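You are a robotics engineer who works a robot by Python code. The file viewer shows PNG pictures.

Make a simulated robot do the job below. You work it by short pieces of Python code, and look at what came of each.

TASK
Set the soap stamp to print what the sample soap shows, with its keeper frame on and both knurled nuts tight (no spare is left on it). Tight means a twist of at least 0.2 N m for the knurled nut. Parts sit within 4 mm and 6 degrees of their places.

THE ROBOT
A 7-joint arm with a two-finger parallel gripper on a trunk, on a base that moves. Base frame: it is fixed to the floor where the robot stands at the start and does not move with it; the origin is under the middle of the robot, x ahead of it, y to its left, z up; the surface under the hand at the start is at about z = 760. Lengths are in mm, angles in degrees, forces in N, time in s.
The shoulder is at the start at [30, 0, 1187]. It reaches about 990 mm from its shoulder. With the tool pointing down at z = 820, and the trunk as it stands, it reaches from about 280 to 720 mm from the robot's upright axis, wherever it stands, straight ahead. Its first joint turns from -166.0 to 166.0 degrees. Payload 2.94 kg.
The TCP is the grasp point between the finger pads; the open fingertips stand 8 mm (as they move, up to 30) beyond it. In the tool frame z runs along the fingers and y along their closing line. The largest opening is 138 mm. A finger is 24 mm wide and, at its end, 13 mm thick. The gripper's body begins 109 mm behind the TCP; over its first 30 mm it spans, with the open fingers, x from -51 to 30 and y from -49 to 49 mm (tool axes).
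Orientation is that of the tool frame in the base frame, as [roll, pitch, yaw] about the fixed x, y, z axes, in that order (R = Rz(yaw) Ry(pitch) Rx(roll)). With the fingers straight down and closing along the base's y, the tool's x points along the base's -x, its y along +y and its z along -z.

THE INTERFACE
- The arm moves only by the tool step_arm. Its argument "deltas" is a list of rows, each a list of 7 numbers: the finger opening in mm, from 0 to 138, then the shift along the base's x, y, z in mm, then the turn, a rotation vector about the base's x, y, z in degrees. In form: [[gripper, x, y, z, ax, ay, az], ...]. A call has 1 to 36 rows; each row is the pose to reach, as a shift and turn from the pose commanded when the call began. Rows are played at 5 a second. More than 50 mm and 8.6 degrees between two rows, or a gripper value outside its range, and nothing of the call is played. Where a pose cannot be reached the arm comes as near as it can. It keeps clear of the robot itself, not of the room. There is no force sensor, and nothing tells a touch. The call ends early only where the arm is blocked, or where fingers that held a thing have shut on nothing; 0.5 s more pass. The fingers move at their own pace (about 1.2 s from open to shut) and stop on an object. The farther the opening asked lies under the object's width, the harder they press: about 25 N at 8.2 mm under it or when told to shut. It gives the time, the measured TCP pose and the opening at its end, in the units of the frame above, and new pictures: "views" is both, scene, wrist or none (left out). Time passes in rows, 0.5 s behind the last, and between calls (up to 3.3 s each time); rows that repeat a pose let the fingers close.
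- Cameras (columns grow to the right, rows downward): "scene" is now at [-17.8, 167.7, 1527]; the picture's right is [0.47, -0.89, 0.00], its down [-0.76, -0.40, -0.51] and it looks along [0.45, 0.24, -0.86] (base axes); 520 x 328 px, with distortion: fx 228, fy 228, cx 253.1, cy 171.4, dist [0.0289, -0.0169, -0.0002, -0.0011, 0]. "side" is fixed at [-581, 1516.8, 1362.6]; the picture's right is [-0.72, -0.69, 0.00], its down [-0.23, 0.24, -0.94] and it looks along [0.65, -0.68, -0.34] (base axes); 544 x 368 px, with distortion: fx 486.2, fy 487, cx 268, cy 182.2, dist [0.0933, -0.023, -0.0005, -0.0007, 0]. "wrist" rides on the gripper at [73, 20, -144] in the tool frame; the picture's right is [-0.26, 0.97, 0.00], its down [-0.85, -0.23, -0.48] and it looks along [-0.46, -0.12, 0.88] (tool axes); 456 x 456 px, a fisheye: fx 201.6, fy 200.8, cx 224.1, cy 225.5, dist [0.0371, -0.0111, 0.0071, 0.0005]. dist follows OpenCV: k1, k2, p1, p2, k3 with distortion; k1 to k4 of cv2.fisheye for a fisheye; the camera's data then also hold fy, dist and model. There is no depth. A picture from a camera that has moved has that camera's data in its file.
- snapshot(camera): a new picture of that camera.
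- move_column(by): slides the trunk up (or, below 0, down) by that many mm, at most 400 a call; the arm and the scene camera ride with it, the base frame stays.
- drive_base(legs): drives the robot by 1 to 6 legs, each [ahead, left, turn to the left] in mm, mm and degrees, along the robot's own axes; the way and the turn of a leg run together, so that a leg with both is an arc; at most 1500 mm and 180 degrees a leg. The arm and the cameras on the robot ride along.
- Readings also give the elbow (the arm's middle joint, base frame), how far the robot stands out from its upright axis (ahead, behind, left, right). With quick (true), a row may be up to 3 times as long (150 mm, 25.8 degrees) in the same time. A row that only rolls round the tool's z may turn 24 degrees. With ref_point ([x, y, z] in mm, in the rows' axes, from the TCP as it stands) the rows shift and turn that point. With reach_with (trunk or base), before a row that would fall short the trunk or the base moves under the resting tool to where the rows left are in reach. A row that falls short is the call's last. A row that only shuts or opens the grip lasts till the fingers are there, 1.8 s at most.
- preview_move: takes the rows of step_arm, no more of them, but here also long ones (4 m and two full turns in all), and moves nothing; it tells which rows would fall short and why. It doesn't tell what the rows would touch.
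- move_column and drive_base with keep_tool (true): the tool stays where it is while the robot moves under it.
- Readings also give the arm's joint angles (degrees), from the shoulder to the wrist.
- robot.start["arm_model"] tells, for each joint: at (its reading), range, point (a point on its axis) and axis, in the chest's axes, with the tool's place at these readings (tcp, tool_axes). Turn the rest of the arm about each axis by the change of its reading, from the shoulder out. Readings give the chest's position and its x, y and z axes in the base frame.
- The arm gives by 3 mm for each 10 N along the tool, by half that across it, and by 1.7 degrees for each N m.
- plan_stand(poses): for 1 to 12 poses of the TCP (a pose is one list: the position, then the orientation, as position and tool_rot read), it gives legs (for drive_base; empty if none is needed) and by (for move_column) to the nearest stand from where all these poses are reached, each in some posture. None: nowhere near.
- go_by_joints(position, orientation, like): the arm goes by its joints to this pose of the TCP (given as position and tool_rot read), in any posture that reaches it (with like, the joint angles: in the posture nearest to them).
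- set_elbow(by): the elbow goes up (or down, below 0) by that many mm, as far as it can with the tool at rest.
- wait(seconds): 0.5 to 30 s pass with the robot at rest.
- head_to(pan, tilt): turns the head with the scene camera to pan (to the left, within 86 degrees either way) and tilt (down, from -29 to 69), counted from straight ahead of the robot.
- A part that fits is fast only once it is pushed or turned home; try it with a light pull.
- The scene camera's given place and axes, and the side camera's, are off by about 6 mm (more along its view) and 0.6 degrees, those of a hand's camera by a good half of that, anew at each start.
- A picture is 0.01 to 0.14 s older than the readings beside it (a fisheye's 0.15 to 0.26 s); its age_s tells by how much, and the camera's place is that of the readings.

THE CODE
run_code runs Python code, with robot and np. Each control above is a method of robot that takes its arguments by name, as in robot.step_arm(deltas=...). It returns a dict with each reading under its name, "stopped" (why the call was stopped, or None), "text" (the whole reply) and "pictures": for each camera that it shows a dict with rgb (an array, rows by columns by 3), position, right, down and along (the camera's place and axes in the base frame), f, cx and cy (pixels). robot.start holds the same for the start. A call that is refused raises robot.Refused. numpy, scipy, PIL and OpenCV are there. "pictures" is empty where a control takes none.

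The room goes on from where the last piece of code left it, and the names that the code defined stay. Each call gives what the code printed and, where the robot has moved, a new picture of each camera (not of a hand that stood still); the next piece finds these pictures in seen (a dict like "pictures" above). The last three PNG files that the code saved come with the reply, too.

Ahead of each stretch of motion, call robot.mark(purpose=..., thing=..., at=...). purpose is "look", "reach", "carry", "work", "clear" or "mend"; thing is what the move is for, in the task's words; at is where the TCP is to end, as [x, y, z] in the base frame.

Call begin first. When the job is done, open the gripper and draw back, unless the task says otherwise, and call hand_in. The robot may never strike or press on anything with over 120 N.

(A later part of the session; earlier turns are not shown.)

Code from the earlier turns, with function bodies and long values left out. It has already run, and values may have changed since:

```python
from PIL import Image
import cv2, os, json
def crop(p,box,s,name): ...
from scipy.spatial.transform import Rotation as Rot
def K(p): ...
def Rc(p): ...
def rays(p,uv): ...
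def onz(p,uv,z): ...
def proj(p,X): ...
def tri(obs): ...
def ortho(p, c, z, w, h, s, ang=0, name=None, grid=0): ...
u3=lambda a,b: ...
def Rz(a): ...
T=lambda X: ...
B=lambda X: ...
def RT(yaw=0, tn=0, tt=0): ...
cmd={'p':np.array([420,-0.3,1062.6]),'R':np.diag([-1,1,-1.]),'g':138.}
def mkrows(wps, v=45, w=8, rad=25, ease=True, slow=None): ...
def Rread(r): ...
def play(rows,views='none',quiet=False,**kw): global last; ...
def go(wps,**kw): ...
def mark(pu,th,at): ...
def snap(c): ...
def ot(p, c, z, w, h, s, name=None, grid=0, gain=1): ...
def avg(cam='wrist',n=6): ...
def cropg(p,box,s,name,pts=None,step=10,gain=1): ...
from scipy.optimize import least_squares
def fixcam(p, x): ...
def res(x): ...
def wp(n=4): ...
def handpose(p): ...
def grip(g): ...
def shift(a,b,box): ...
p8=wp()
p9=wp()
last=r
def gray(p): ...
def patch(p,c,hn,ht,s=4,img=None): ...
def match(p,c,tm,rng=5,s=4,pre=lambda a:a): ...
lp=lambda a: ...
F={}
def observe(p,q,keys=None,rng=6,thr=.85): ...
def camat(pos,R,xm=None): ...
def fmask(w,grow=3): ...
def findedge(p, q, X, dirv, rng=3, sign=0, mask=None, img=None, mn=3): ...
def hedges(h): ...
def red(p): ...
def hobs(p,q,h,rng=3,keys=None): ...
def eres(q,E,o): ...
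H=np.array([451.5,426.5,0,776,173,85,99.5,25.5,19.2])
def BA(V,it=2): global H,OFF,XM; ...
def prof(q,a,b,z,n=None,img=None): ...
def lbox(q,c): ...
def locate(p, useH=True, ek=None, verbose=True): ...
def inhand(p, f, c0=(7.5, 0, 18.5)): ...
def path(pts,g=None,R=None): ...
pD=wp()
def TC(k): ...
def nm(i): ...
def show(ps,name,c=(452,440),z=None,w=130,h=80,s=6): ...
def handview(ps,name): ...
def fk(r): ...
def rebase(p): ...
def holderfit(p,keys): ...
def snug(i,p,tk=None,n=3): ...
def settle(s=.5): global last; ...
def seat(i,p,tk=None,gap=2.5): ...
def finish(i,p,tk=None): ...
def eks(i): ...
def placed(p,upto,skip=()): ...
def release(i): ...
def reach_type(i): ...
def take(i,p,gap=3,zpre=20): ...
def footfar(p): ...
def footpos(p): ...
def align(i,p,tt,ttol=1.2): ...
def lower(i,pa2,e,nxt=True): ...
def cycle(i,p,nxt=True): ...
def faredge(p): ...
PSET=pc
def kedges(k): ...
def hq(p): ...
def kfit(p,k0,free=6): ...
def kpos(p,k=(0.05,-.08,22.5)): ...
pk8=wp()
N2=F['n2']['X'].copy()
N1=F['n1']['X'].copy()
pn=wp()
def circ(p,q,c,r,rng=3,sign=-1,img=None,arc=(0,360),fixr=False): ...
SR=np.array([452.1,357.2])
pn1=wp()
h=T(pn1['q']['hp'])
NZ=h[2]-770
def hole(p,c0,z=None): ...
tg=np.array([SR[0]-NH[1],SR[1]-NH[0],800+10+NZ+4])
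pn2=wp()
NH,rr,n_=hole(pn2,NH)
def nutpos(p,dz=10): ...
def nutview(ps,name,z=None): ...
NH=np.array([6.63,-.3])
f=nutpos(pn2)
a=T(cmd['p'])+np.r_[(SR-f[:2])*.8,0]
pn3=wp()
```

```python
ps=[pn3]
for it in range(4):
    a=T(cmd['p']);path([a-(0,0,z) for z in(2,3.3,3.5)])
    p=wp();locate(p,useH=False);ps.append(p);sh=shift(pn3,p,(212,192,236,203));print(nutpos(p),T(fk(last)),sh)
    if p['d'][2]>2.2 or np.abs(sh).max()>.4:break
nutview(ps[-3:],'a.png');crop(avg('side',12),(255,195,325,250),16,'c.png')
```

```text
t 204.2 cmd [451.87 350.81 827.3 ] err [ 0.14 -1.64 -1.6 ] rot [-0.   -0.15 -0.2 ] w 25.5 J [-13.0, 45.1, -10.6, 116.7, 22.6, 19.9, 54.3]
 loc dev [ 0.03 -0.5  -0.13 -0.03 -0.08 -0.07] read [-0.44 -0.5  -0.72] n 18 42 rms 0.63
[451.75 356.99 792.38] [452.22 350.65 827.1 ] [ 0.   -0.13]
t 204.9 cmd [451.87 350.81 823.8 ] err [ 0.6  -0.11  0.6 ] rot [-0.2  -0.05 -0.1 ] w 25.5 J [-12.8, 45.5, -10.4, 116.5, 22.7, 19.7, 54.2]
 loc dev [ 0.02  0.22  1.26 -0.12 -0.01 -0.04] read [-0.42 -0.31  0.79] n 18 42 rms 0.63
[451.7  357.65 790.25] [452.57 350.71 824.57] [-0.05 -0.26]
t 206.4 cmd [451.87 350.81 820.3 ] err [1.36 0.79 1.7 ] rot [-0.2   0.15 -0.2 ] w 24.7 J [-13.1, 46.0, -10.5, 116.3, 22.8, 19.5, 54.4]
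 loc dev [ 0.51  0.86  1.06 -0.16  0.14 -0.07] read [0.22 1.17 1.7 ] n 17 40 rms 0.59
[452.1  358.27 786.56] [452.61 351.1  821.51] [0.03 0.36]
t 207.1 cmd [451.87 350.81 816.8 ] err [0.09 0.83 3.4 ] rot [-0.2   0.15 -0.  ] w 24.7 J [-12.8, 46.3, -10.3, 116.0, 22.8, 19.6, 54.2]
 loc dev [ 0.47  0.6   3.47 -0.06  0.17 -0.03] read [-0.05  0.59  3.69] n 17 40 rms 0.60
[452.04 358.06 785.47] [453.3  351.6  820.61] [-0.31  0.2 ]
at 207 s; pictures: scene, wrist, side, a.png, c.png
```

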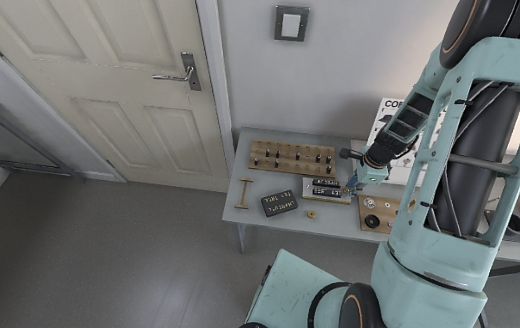

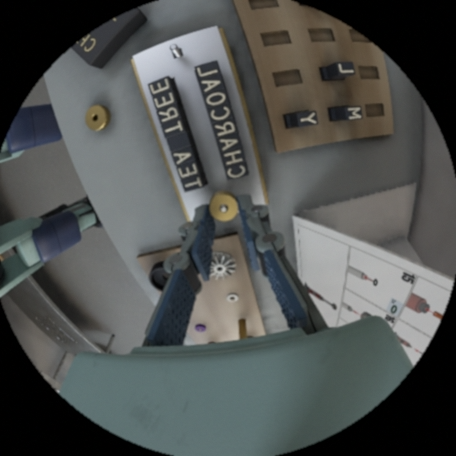

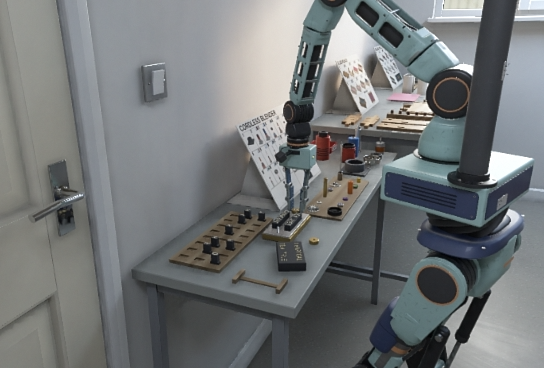

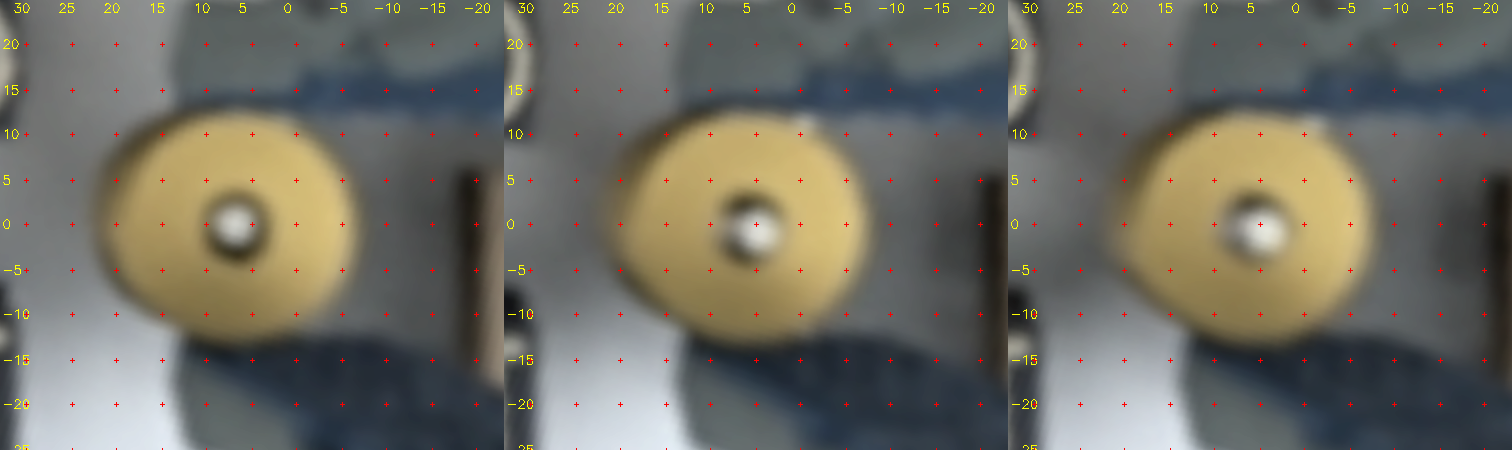

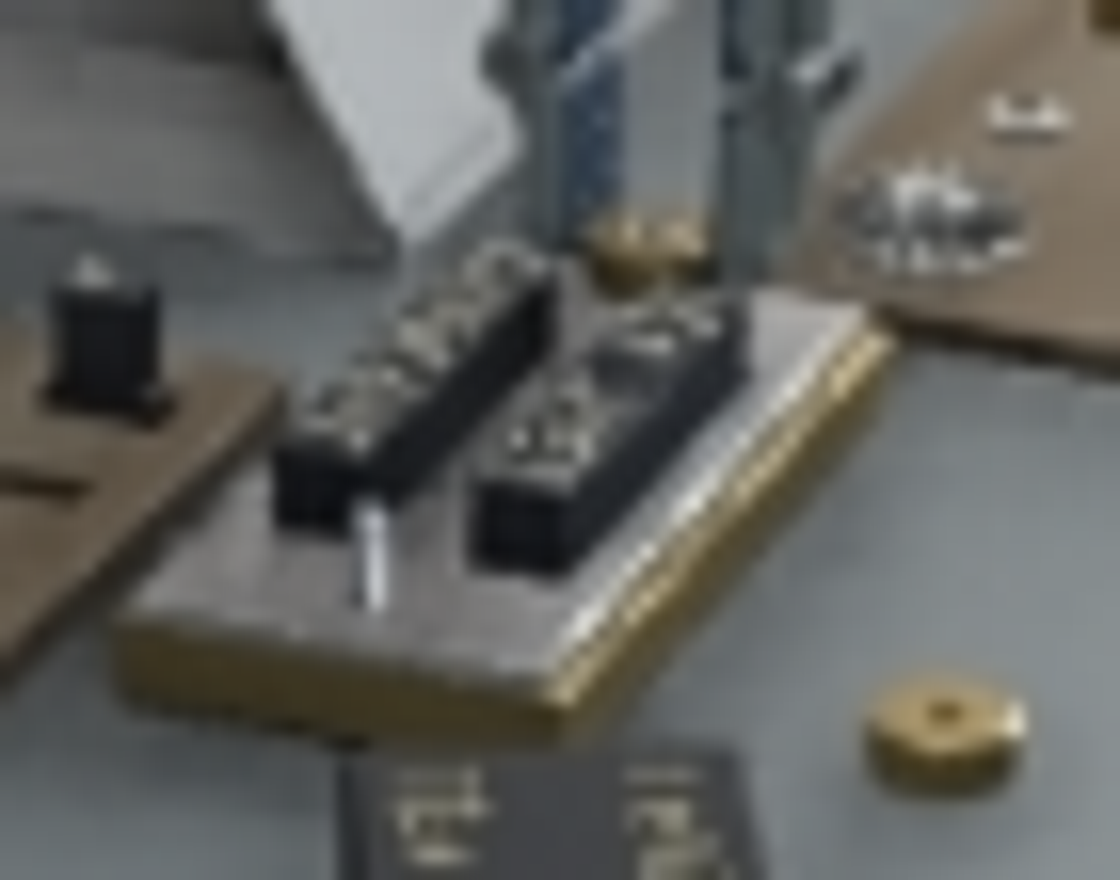

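```python
def yawnow(): x=T(cmd['R'][:,0]);return np.degrees(np.arctan2(x[1],x[0]))
def RY(y): return RT(y,.1,-.1)
def prow(p,R,g): return [g,*(B(p)-cmd['p']),*Rot.from_matrix(R@cmd['R'].T).as_rotvec(degrees=True)]
def arc(S,y0,y1,z0,z1,g,off,step=8.4):
    n=int(np.ceil(abs(y1-y0)/step));out=[]
    for u in np.arange(1,n+1)/n:
        y=y0+(y1-y0)*u;a=np.radians(y);out.append(((S[0]-off*np.cos(a),S[1]-off*np.sin(a),z0+(z1-z0)*u),RY(y),g))
    return out
def run(L,**k): return play([prow(*x) for x in L],**k)
mark('work','knurled nut',(SR[0]-4,SR[1]-4.5,818))
run(arc(SR-(.2,.3),90,49,817.5,817.8,17,6.0))
p=wp();locate(p,useH=False);print(nutpos(p),T(fk(last)));print(last['text'])
ot(p['q'],(452,375),798.5,100,80,10,'a.png',10,1.3);nutview((ps[-1],p),'b.png')
```

```text
t 208.7 cmd [447.96 352.37 817.8 ] err [ 0.76 -1.14  2.2 ] rot [ 0.05 -0.03 -0.1 ] w 24.7 J [-19.4, 47.2, -18.0, 116.9, 38.7, 21.7, 81.2]
 loc dev [-0.01  0.61  2.14  0.02 -0.05  0.36] read [1.06 0.39 2.51] n 18 42 rms 0.93
[452.13 358.28 785.16] [449.61 353.41 820.28]
time_s: 208.7
position: [299.0, 485.1, 820.0]
tool_rot: [-180.0, -0.2, 69.2]
width: 24.7
joint angles: [-19.4, 47.2, -18.0, 116.9, 38.7, 21.7, 81.2]
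elbow: [153.7, 542.9, 1405.9]
joints allow a turn about the tool's z of: [110.0, -340.0]
trunk travel left (down, up): [-407.0, 47.0]
robot x, y, heading: [-149.4, 459.5, 0.3]
stands out: [515.0, 283.0, 283.0, 283.0]
chest position: [-149.5, 454.6, 1186.9]
chest axes: [[1.0, 0.0061, 0.0003], [-0.0061, 1.0, 0.0002], [-0.0003, -0.0002, 1.0]]
head pan, tilt: [27.7, 59.4]
at 209 s; pictures: scene, wrist, side, a.png, b.png
```

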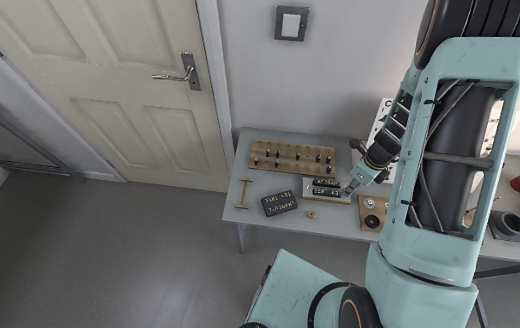

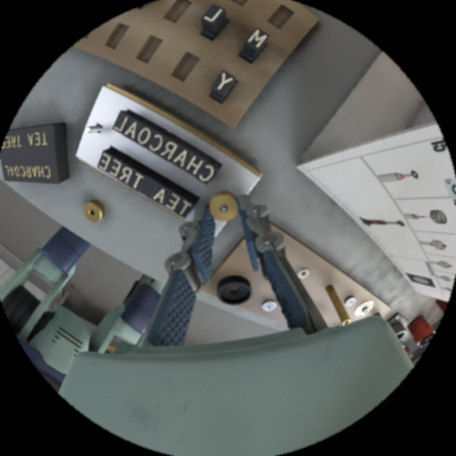

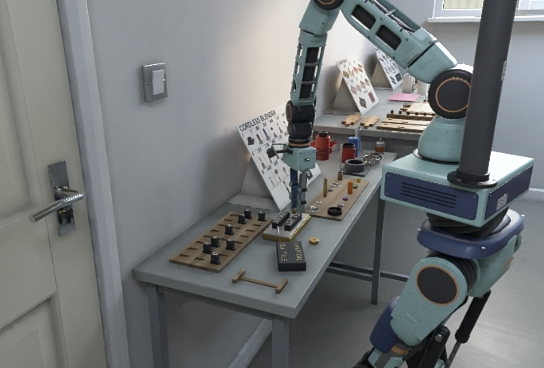

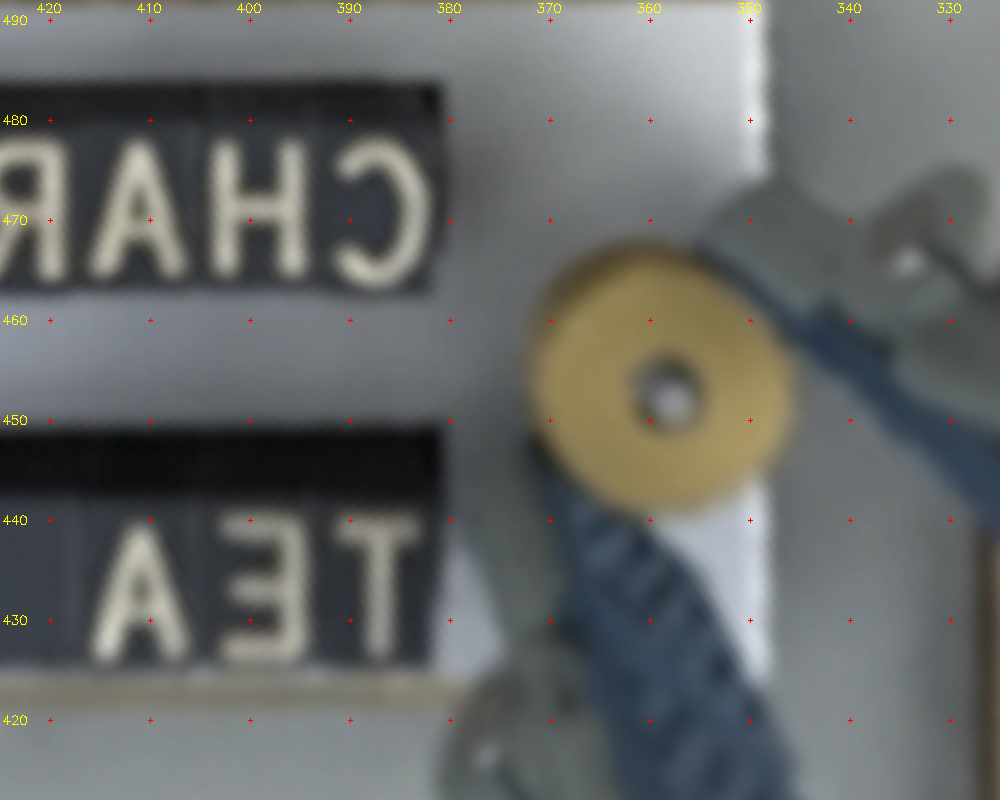

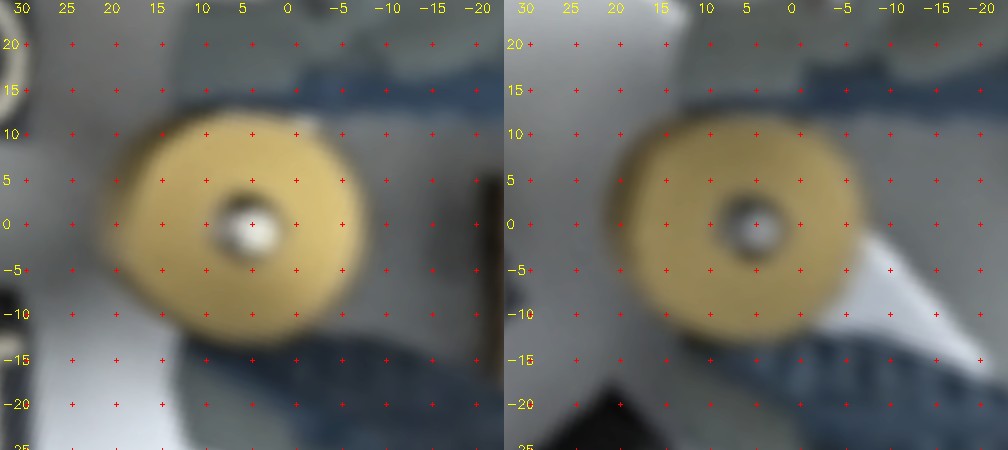

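```python
p_a=p
a=T(cmd['p']);path([a+(0,0,3),a+(0,0,5),a+(0,0,5.2)])
p=wp();locate(p,useH=False);print(nutpos(p),T(fk(last)));nutview((p_a,p),'b.png')
L=[((a[0],a[1],836),RY(49),30),((SR[0],SR[1],836),RY(49),14)]+arc(SR,49,320,836,836,12,0,23.5)+arc(SR,320,-40,826,824,12,0,23.5)
print(len(L),robot.preview_move(deltas=[[float(v) for v in prow(*x)] for x in L])['text'])
```

```text
t 209.5 cmd [447.96 352.37 823.  ] err [ 1.44  0.11 -3.4 ] rot [-0.03  0.18  0.  ] w 24.7 J [-19.9, 47.2, -18.5, 116.9, 38.5, 22.1, 81.6]
 loc dev [ 0.04  0.66 -2.84 -0.07  0.02  0.11] read [ 0.86  0.67 -2.93] n 18 42 rms 0.74
[452.17 358.26 785.37] [448.71 353.43 820.7 ]
30 would fall short: row 10, 11, 12, 13, 16, 17, 18, 19 (row 10: joint 7 at its end (1 is at the shoulder); short by 1.0 mm and 62.0 degrees; another posture of the arm reaches the last pose; with reach_with the robot looks for a place from which the rows are in reach)
at 210 s; pictures: scene, wrist, side, b.png
```

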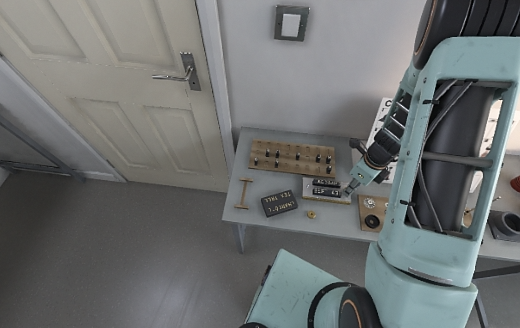

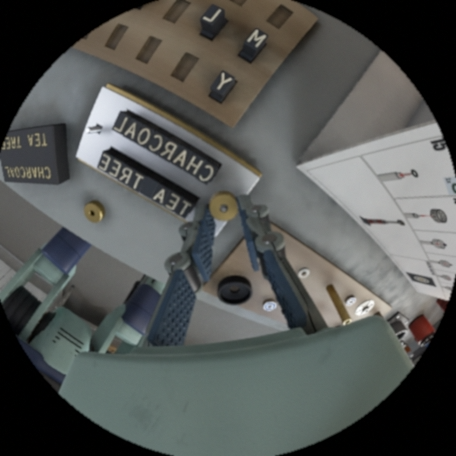

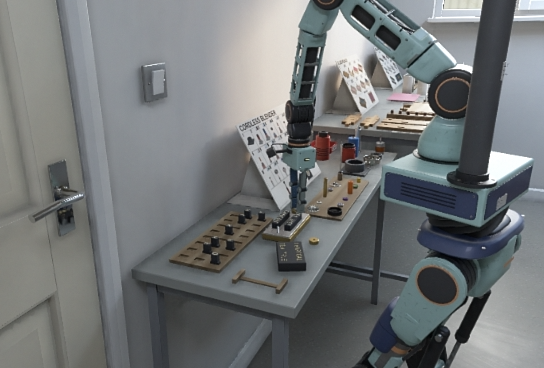

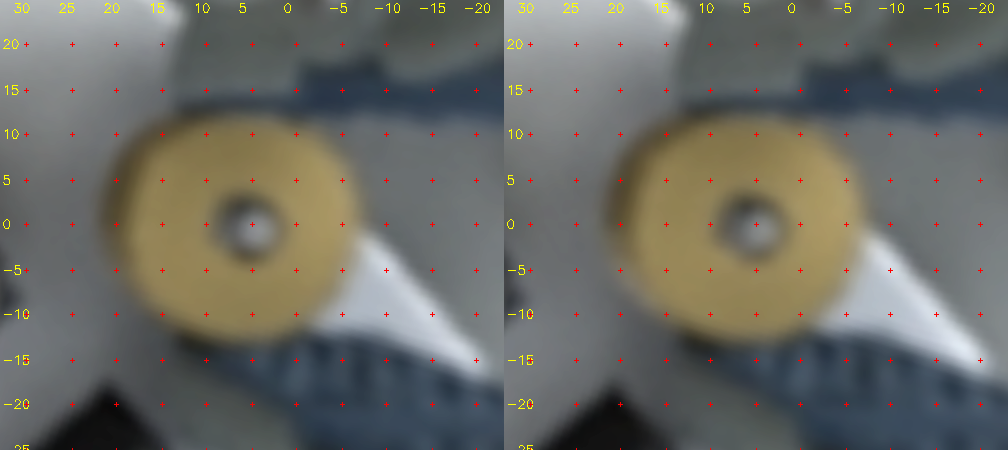

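```python
YAW=[49.]
def arc(S,y0,y1,z0,z1,g,off,step=8.4):
    n=max(1,int(np.ceil(abs(y1-y0)/step)));out=[]
    for u in np.arange(1,n+1)/n:
        y=y0+(y1-y0)*u;a=np.radians(y);out.append(((S[0]-off*np.cos(a),S[1]-off*np.sin(a),z0+(z1-z0)*u),y,g))
    return out
def rowsof(L): return [[float(v) for v in(g,*(B(p)-cmd['p']),0,0,y-YAW[0])] for p,y,g in L]
def run(L,**k):
    assert len(L)<=36
    rows=rowsof(L)
    try: r=play(rows,**k)
    except RuntimeError: YAW[0]=L[-1][1];raise
    YAW[0]=L[-1][1];return r
for top,bot in[(320,-40),(290,-30)]:
    L=[((a[0],a[1],836),49,30),((SR[0],SR[1],836),49,14)]+arc(SR,49,top,836,836,12,0,23.5)+arc(SR,top,bot,826,824,12,0,23.5)
    print(len(L),robot.preview_move(deltas=rowsof(L))['text'])
```

```text
30 every row is in reach
27 every row is in reach
at 210 s; pictures: scene, wrist, side
```

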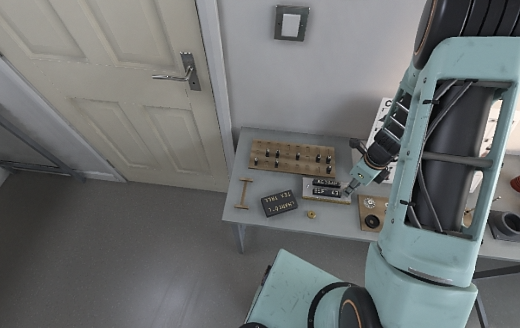

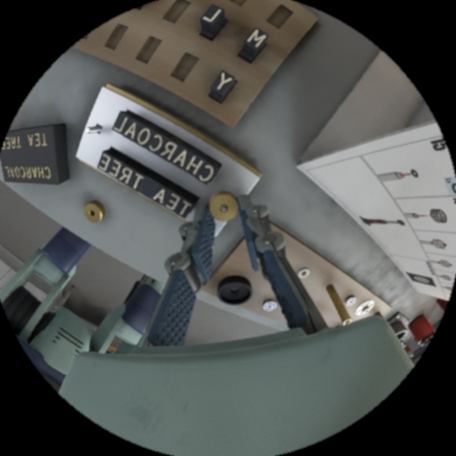

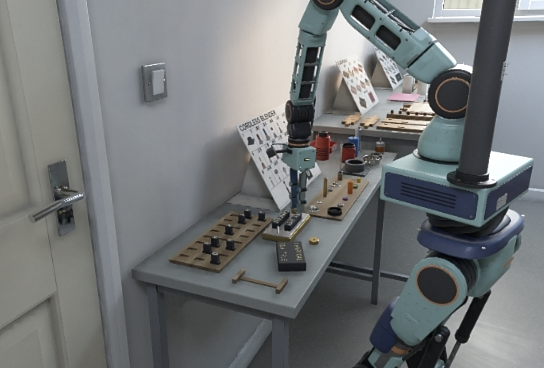

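```python
mark('work','knurled nut',(SR[0],SR[1],825))
L=[((a[0],a[1],821),49,29),((a[0],a[1],826),55,29),((SR[0]-1,SR[1]-1,834),63,29),((SR[0],SR[1],835),71,20)]+arc(SR,71,315,835,835,12,0,23.5)+[((SR[0],SR[1],835),326,12),((SR[0],SR[1],833),330,12)]
run(L);p=wp();locate(p,useH=False);print(T(fk(last)),last['elbow'],list(p['obs']))
ot(p['q'],(452,365),796,100,80,10,'a.png',10,1.3)
```

```text
t 213.3 cmd [452.1 357.2 833. ] err [ 2.13  1.7  -0.2 ] rot [-0.11 -0.01 -0.  ] w 12.5 J [26.2, 51.6, 37.3, 116.9, -60.7, 33.2, -114.7]
 loc dev [ 0.81  1.28  0.23 -0.14  0.   -0.05] read [ 2.18  1.73 -0.13] n 4 14 rms 1.38
[454.52 358.81 833.83] [159.5, 344.4, 1387.4] [(1, 6), (1, 7), (2, 7), 'p1']
at 213 s; pictures: scene, wrist, side, a.png
```

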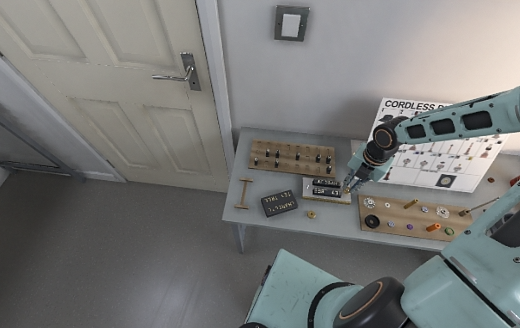

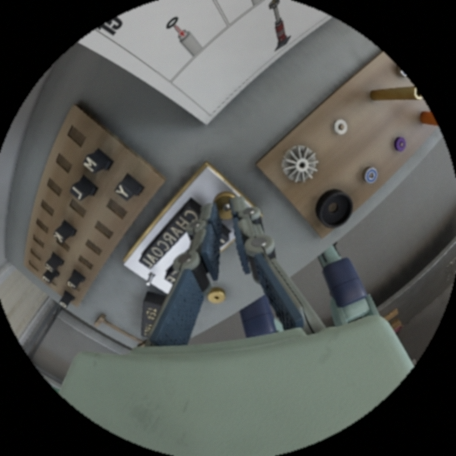

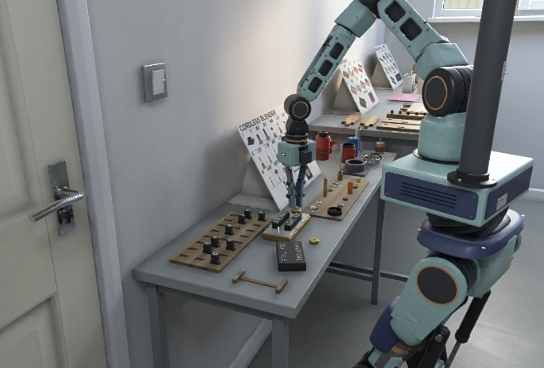

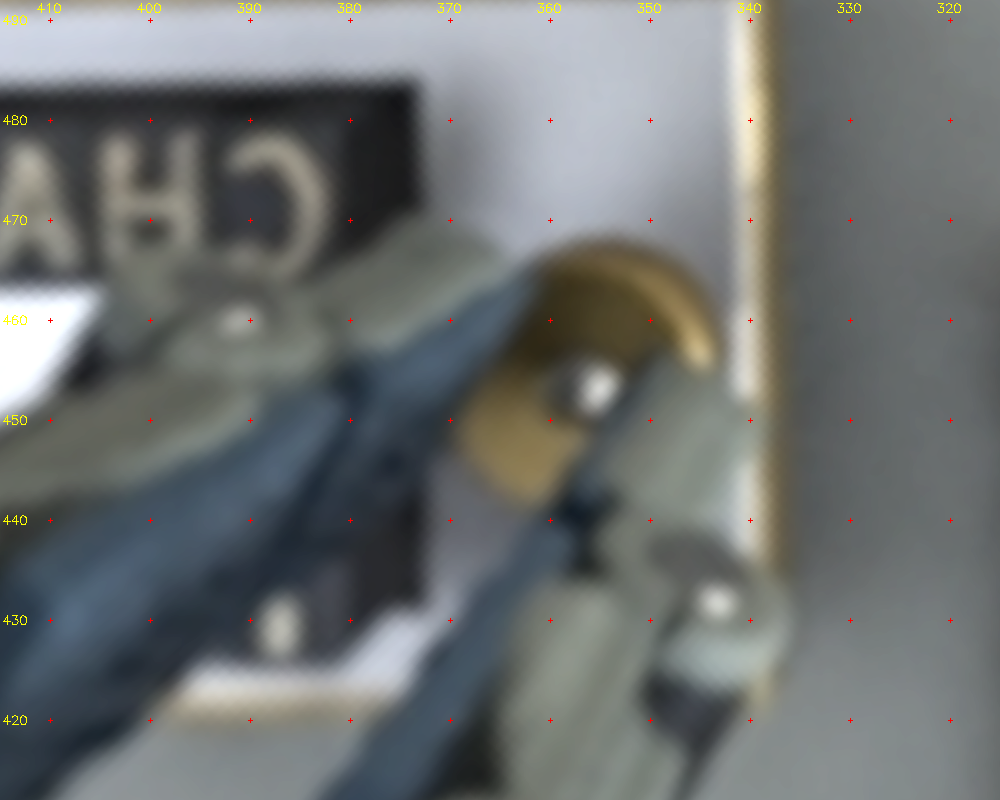

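```python
pw0=p
C=SR+(-.6,-1.0)
run([((C[0],C[1],829),330,12),((C[0],C[1],825.5),330,12),((C[0],C[1],824),330,12),((C[0],C[1],823.8),328,12)])
p=wp();locate(p,useH=False);pw1=p;print(T(p['q']['hp']),T(fk(last)))
run([((C[0],C[1],823.8),320,12)]+arc(C,320,-20,823.7,822.3,12,0,17)+[((C[0],C[1],822.3),-28,12),((C[0],C[1],822.3),-30,12)])
p=wp();locate(p,useH=False);pw2=p;print(T(p['q']['hp']),T(fk(last)))
Image.fromarray(np.hstack([ot(p['q'],(452,365),796,70,70,7,None,10,1.3) for p in(pw0,pw1,pw2)])).save('a.png')
crop(avg('side',12),(255,195,325,250),16,'c.png')
```

```text
t 214.5 cmd [451.5 356.2 823.8] err [0.22 1.39 1.1 ] rot [-0.05  0.08 -0.  ] w 12.5 J [25.5, 52.3, 35.9, 116.8, -61.3, 31.9, -112.5]
 loc dev [-0.17  2.04  1.18 -0.06 -0.05  0.1 ] read [1.68 0.3  1.44] n 3 12 rms 1.16
[451.33 358.24 824.98] [453.17 356.66 824.95]
t 219.4 cmd [451.5 356.2 822.3] err [ 0.19 -0.41  1.4 ] rot [ 0.19 -0.29 -0.4 ] w 12.2 J [-33.8, 51.9, -34.6, 116.8, 60.5, 31.2, 144.7]
 loc dev [ 0.49 -0.06  2.24  0.19 -0.27 -0.35] read [ 0.49 -0.06  2.24] n 0 6 rms 0.00
[451.99 356.14 824.54] [452.56 356.33 824.2 ]
at 219 s; pictures: scene, wrist, side, a.png, c.png
```

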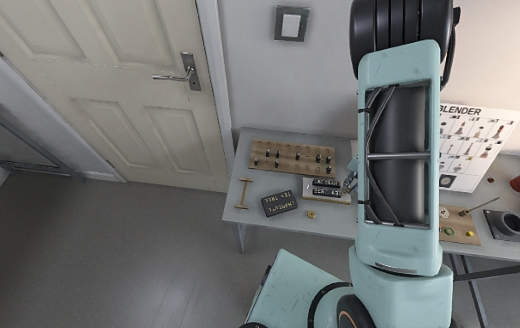

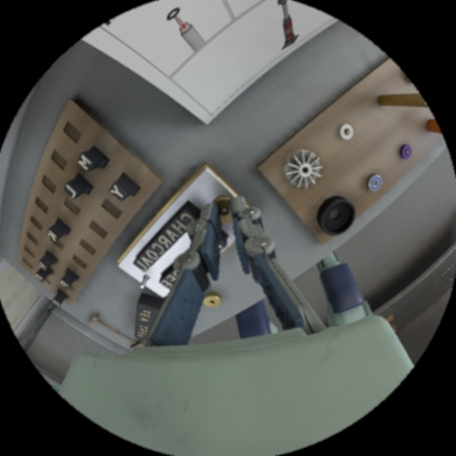

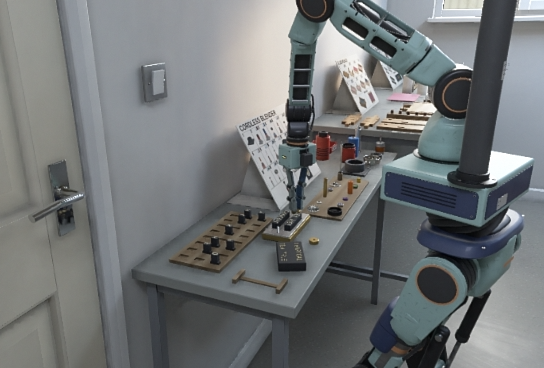

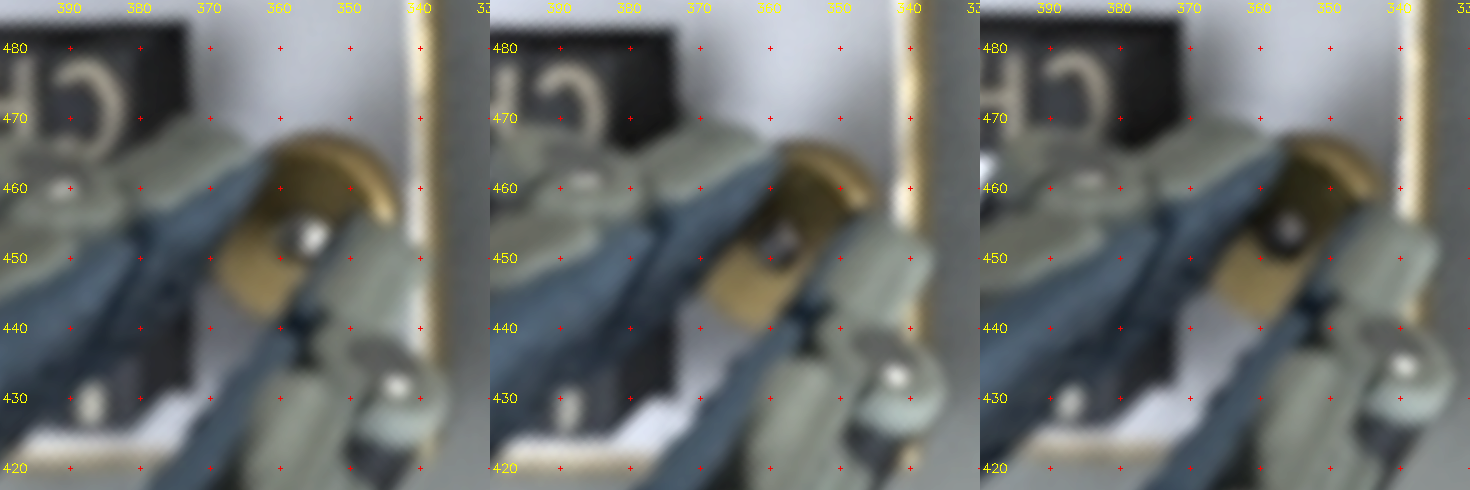

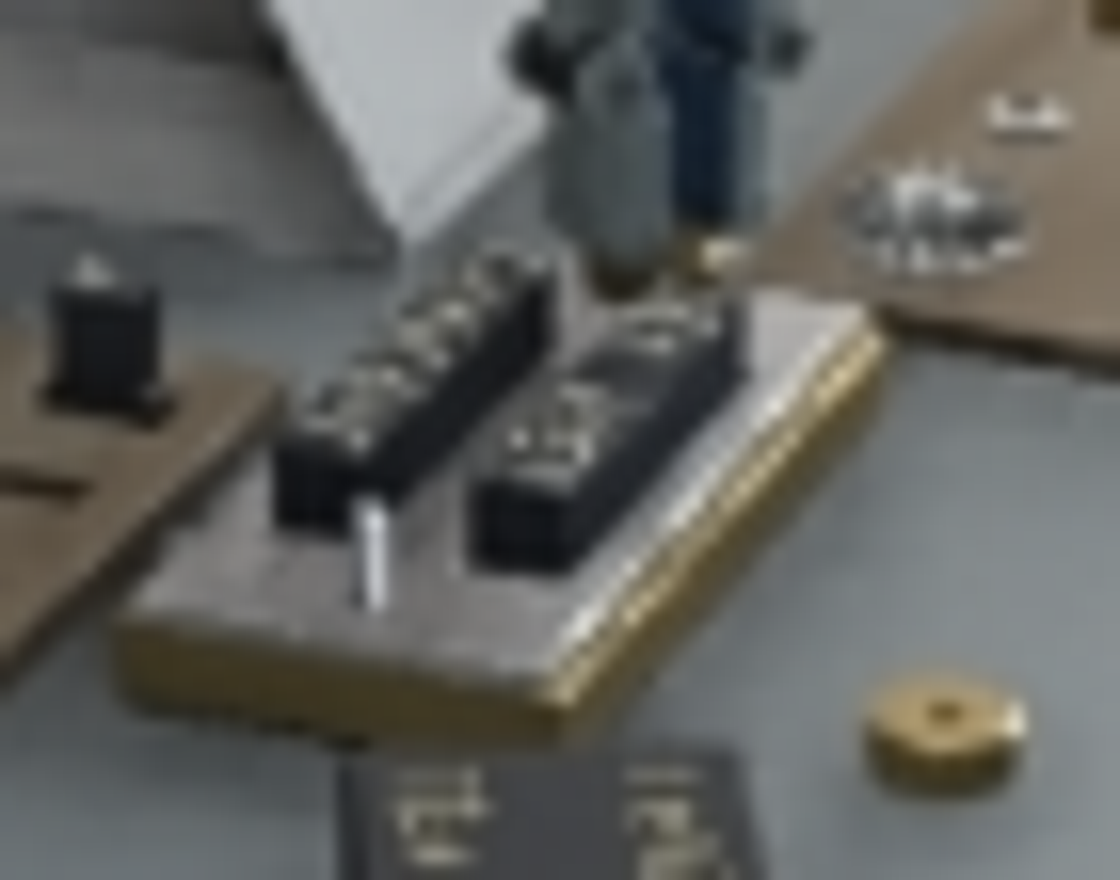

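```python
def relpose(pa,pb,verbose=True):
    qa=pa['q'];g=lambda p:np.clip(gray(p)*110/np.median(gray(p)[60:300,60:400]),0,255).astype(np.uint8)
    m=(~fmask(max(pa['read']['width'],pb['read']['width']),9))&(~fmask(min(pa['read']['width'],pb['read']['width']),9))
    u=cv2.goodFeaturesToTrack(g(pa),250,.02,6,mask=m.astype(np.uint8))
    X=onz(qa,u.reshape(-1,2),775);Y=T(X)
    ok=(Y[:,0]>305)&(Y[:,0]<700)&(Y[:,1]<770)&(Y[:,1]>150)&~((Y[:,0]>522)&(Y[:,1]<335));u=u[ok];X=X[ok];Y=Y[ok]
    v0=proj(camat(*handpose(pb)),X).astype(np.float32).reshape(-1,1,2)
    v,st,er=cv2.calcOpticalFlowPyrLK(g(pa),g(pb),u,v0,winSize=(11,11),maxLevel=1,flags=cv2.OPTFLOW_USE_INITIAL_FLOW);ok=st.ravel()>0;v=v.reshape(-1,2)
    onh=(np.abs(Y[:,0]-H[0])<48)&(np.abs(Y[:,1]-H[1])<92)
    cam=lambda x:camat(qa['hp']+B(x[:3]),Rot.from_rotvec(B(x[3:6]),degrees=True).as_matrix()@qa['hR'])
    def res(x):
        Z=Y.copy();Z[onh]=(Y[onh]-[H[0],H[1],0])@Rz(x[8]).T+[H[0]+x[6],H[1]+x[7],0]
        return np.r_[(proj(cam(x),B(Z))-v)[ok].ravel()/.15,x[6:]/5]
    s=least_squares(res,np.zeros(9),loss='soft_l1');s=least_squares(res,s.x,loss='cauchy')
    pb['q']=dict(rgb=pb['rgb'],gray=gray(pb),**cam(s.x))
    if verbose:print(' rel',s.x[:6],'holder',s.x[6:],ok.sum(),onh.sum(),'med %.2f'%np.median(np.abs(s.fun)),'hand',T(pb['q']['hp']))
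    return s.x
relpose(pw1,pw2);relpose(pw1,pw0)
Image.fromarray(np.hstack([ot(p['q'],(452,360),795,44,44,12,None,5,1.6) for p in(pw0,pw1,pw2)])).save('a.png')
```

```text
rel [-0.15 -0.15 -0.66  0.31 -0.02  2.96] holder [-0.13  0.07  0.23] 120 8 med 0.96 hand [451.18 358.09 824.32]
 rel [ 0.5   1.29  8.46 -0.07  0.07  1.08] holder [-0.42 -1.22 -0.31] 120 8 med 0.98 hand [451.83 359.53 833.44]
at 219 s; pictures: a.png
```

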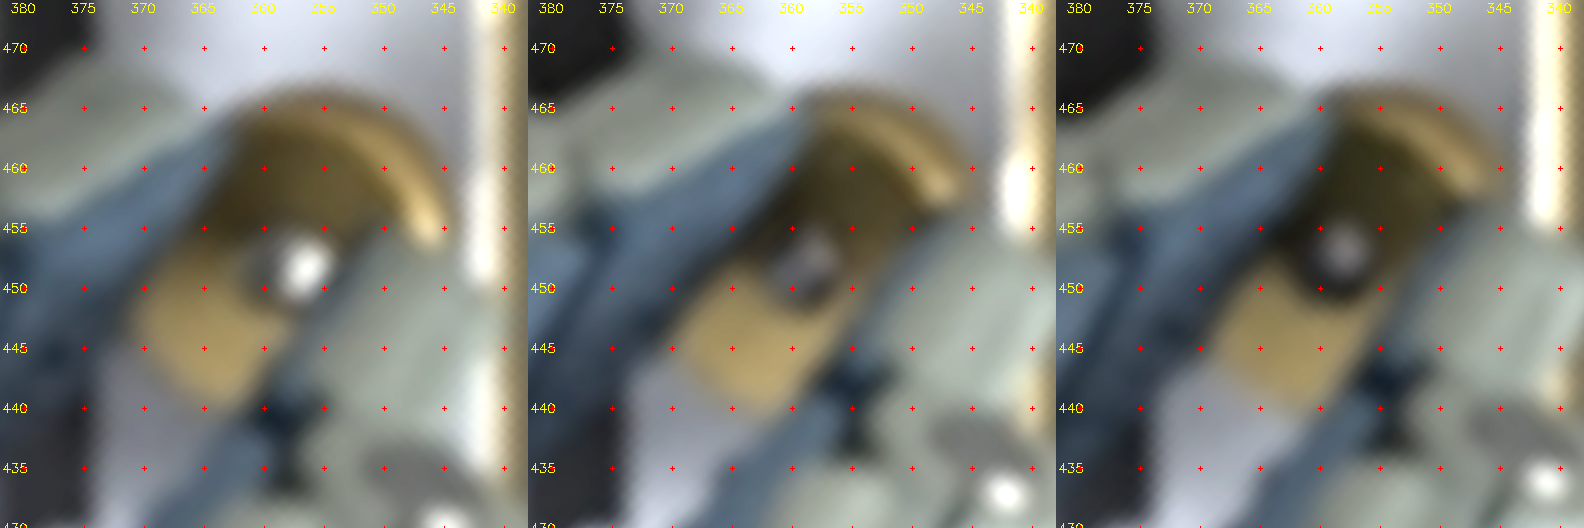

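```python
def spin(C,zc,y1=330,y0=-30,press=3.5,g=12,ref=None):
    z=T(cmd['p'])[2];y=YAW[0]
    run([((C[0],C[1],zc+2),y,g),((C[0],C[1],831),y+7,g)]+arc(C,y+7,y1-8,831,831,g,0,23.7)+[((C[0],C[1],zc+1.5),y1,g),((C[0],C[1],zc-press+1),y1,g),((C[0],C[1],zc-press),y1,g)],quiet=True)
    pa=wp();print('start',T(fk(last)));relpose(ref,pa)
    run([((C[0],C[1],zc-press),y1-9,g)]+arc(C,y1-9,y0+10,zc-press,zc-press-1,g,0,20)+[((C[0],C[1],zc-press-1),y0+2,g),((C[0],C[1],zc-press-1),y0,g)])
    pb=wp();print('end',T(fk(last)));relpose(ref,pb);return pa,pb
C=SR+(0,-1.2)
pa,pb=spin(C,824.3,ref=pw2)
Image.fromarray(np.hstack([ot(p['q'],(452,360),795,44,44,12,None,5,1.6) for p in(pw2,pa,pb)])).save('a.png')
crop(avg('side',12),(255,195,325,250),16,'c.png')
```

```text
start [453.15 355.19 824.25]
 rel [ 0.03 -0.52 -0.01 -0.21 -0.06 -0.94] holder [-0.04  0.14 -0.16] 133 14 med 0.53 hand [451.21 357.57 824.32]
t 228.0 cmd [452.1 356.  819.8] err [0.74 1.18 3.  ] rot [-0.01  0.17  0.3 ] w 12.2 J [-34.7, 52.6, -35.6, 116.3, 60.6, 32.0, 144.5]
end [453.04 356.86 823.1 ]
 rel [ 0.55 -0.06 -1.07  0.17  0.05  0.79] holder [-0.06 -0.06  0.09] 133 14 med 0.57 hand [451.74 358.03 823.25]
at 228 s; pictures: scene, wrist, side, a.png, c.png
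```

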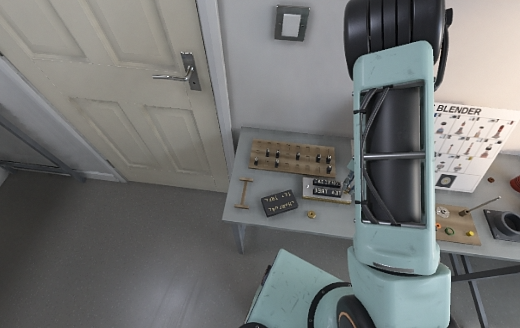

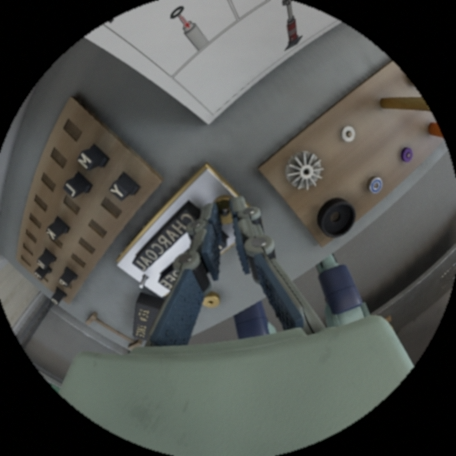

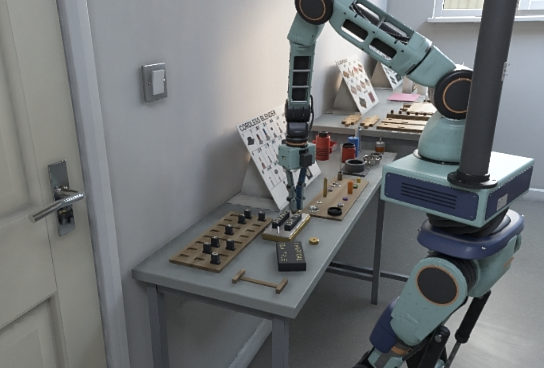

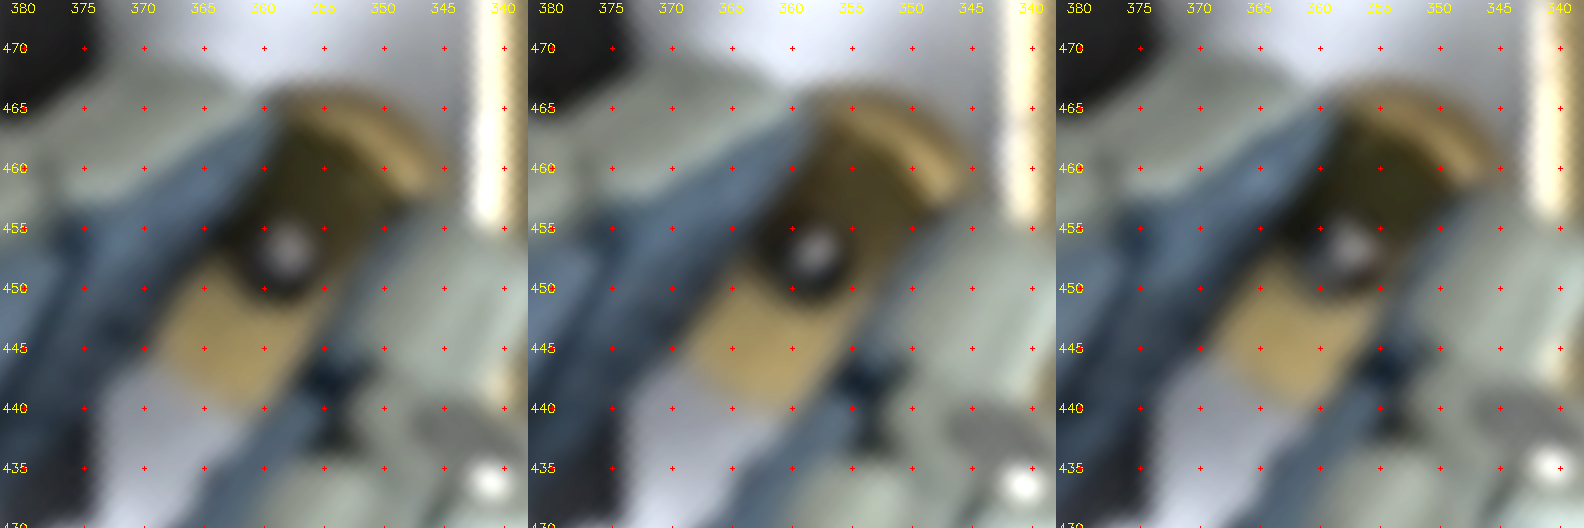

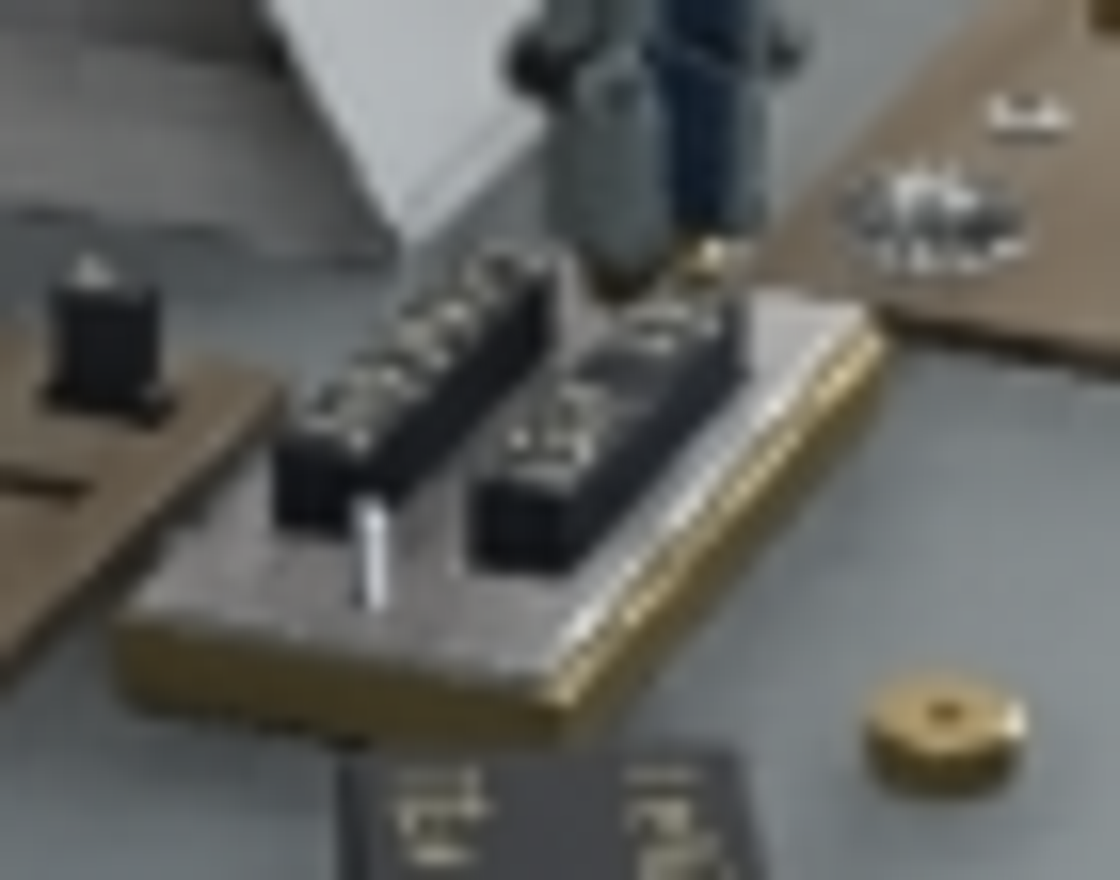

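```python
for it in range(3):
    zc=T(pb['q']['hp'])[2];pa,pb=spin(C,zc,ref=pw2,press=3.2)
    dz=T(pb['q']['hp'])[2]-zc;print('dz',dz)
    if dz>-.8:break
Image.fromarray(np.hstack([ot(p['q'],(452,360),792,44,44,12,None,5,1.6) for p in(pw2,pa,pb)])).save('a.png')
crop(avg('side',12),(255,195,325,250),16,'c.png')
```

```text
start [453.27 355.59 822.61]
 rel [ 1.09 -1.11 -1.   -0.08  0.2  -1.42] holder [ 0.03  0.25 -0.01] 133 14 med 0.64 hand [452.28 356.98 823.32]
t 236.7 cmd [452.1  356.   819.05] err [0.62 0.26 3.15] rot [ 0.38 -0.17  0.  ] w 12.2 J [-34.5, 52.8, -35.6, 116.4, 61.9, 32.0, 143.4]
end [453.36 355.91 821.84]
 rel [ 0.75 -0.61 -1.88 -0.03 -0.11  0.99] holder [-0.06  0.08  0.05] 133 14 med 0.59 hand [451.94 357.48 822.44]
dz -0.8131788240928017
start [452.03 357.43 821.4 ]
 rel [ 0.09  0.4  -1.99 -0.22  0.11 -1.3 ] holder [ 0.02  0.08 -0.09] 132 13 med 0.51 hand [451.28 358.49 822.33]
t 245.4 cmd [452.1  356.   818.24] err [0.59 0.49 3.26] rot [-0.01  0.17  0.4 ] w 12.0 J [-35.1, 53.2, -36.1, 116.2, 61.7, 32.3, 143.6]
end [452.91 355.77 822.48]
 rel [ 0.91 -0.48 -2.78  0.12  0.1   0.92] holder [-0.17  0.19  0.07] 133 14 med 0.62 hand [452.1  357.61 821.54]
dz -0.9012608858195108
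start [453.93 356.51 822.4 ]
 rel [ 1.61 -0.33 -2.91 -0.1   0.26 -0.95] holder [-0.07  0.11  0.04] 133 14 med 0.69 hand [452.79 357.76 821.42]
t 254.0 cmd [452.1  356.   817.34] err [ 1.46 -0.05  3.56] rot [ 0.12 -0.02 -0.3 ] w 12.2 J [-35.1, 53.5, -36.2, 116.1, 62.5, 32.4, 143.5]
end [453.29 355.37 820.33]
 rel [ 1.56 -0.72 -3.25 -0.17  0.06  0.65] holder [-0.23  0.22  0.05] 133 14 med 0.57 hand [452.74 357.37 821.07]
dz -0.4649120529937818
at 254 s; pictures: scene, wrist, side, a.png, c.png
```

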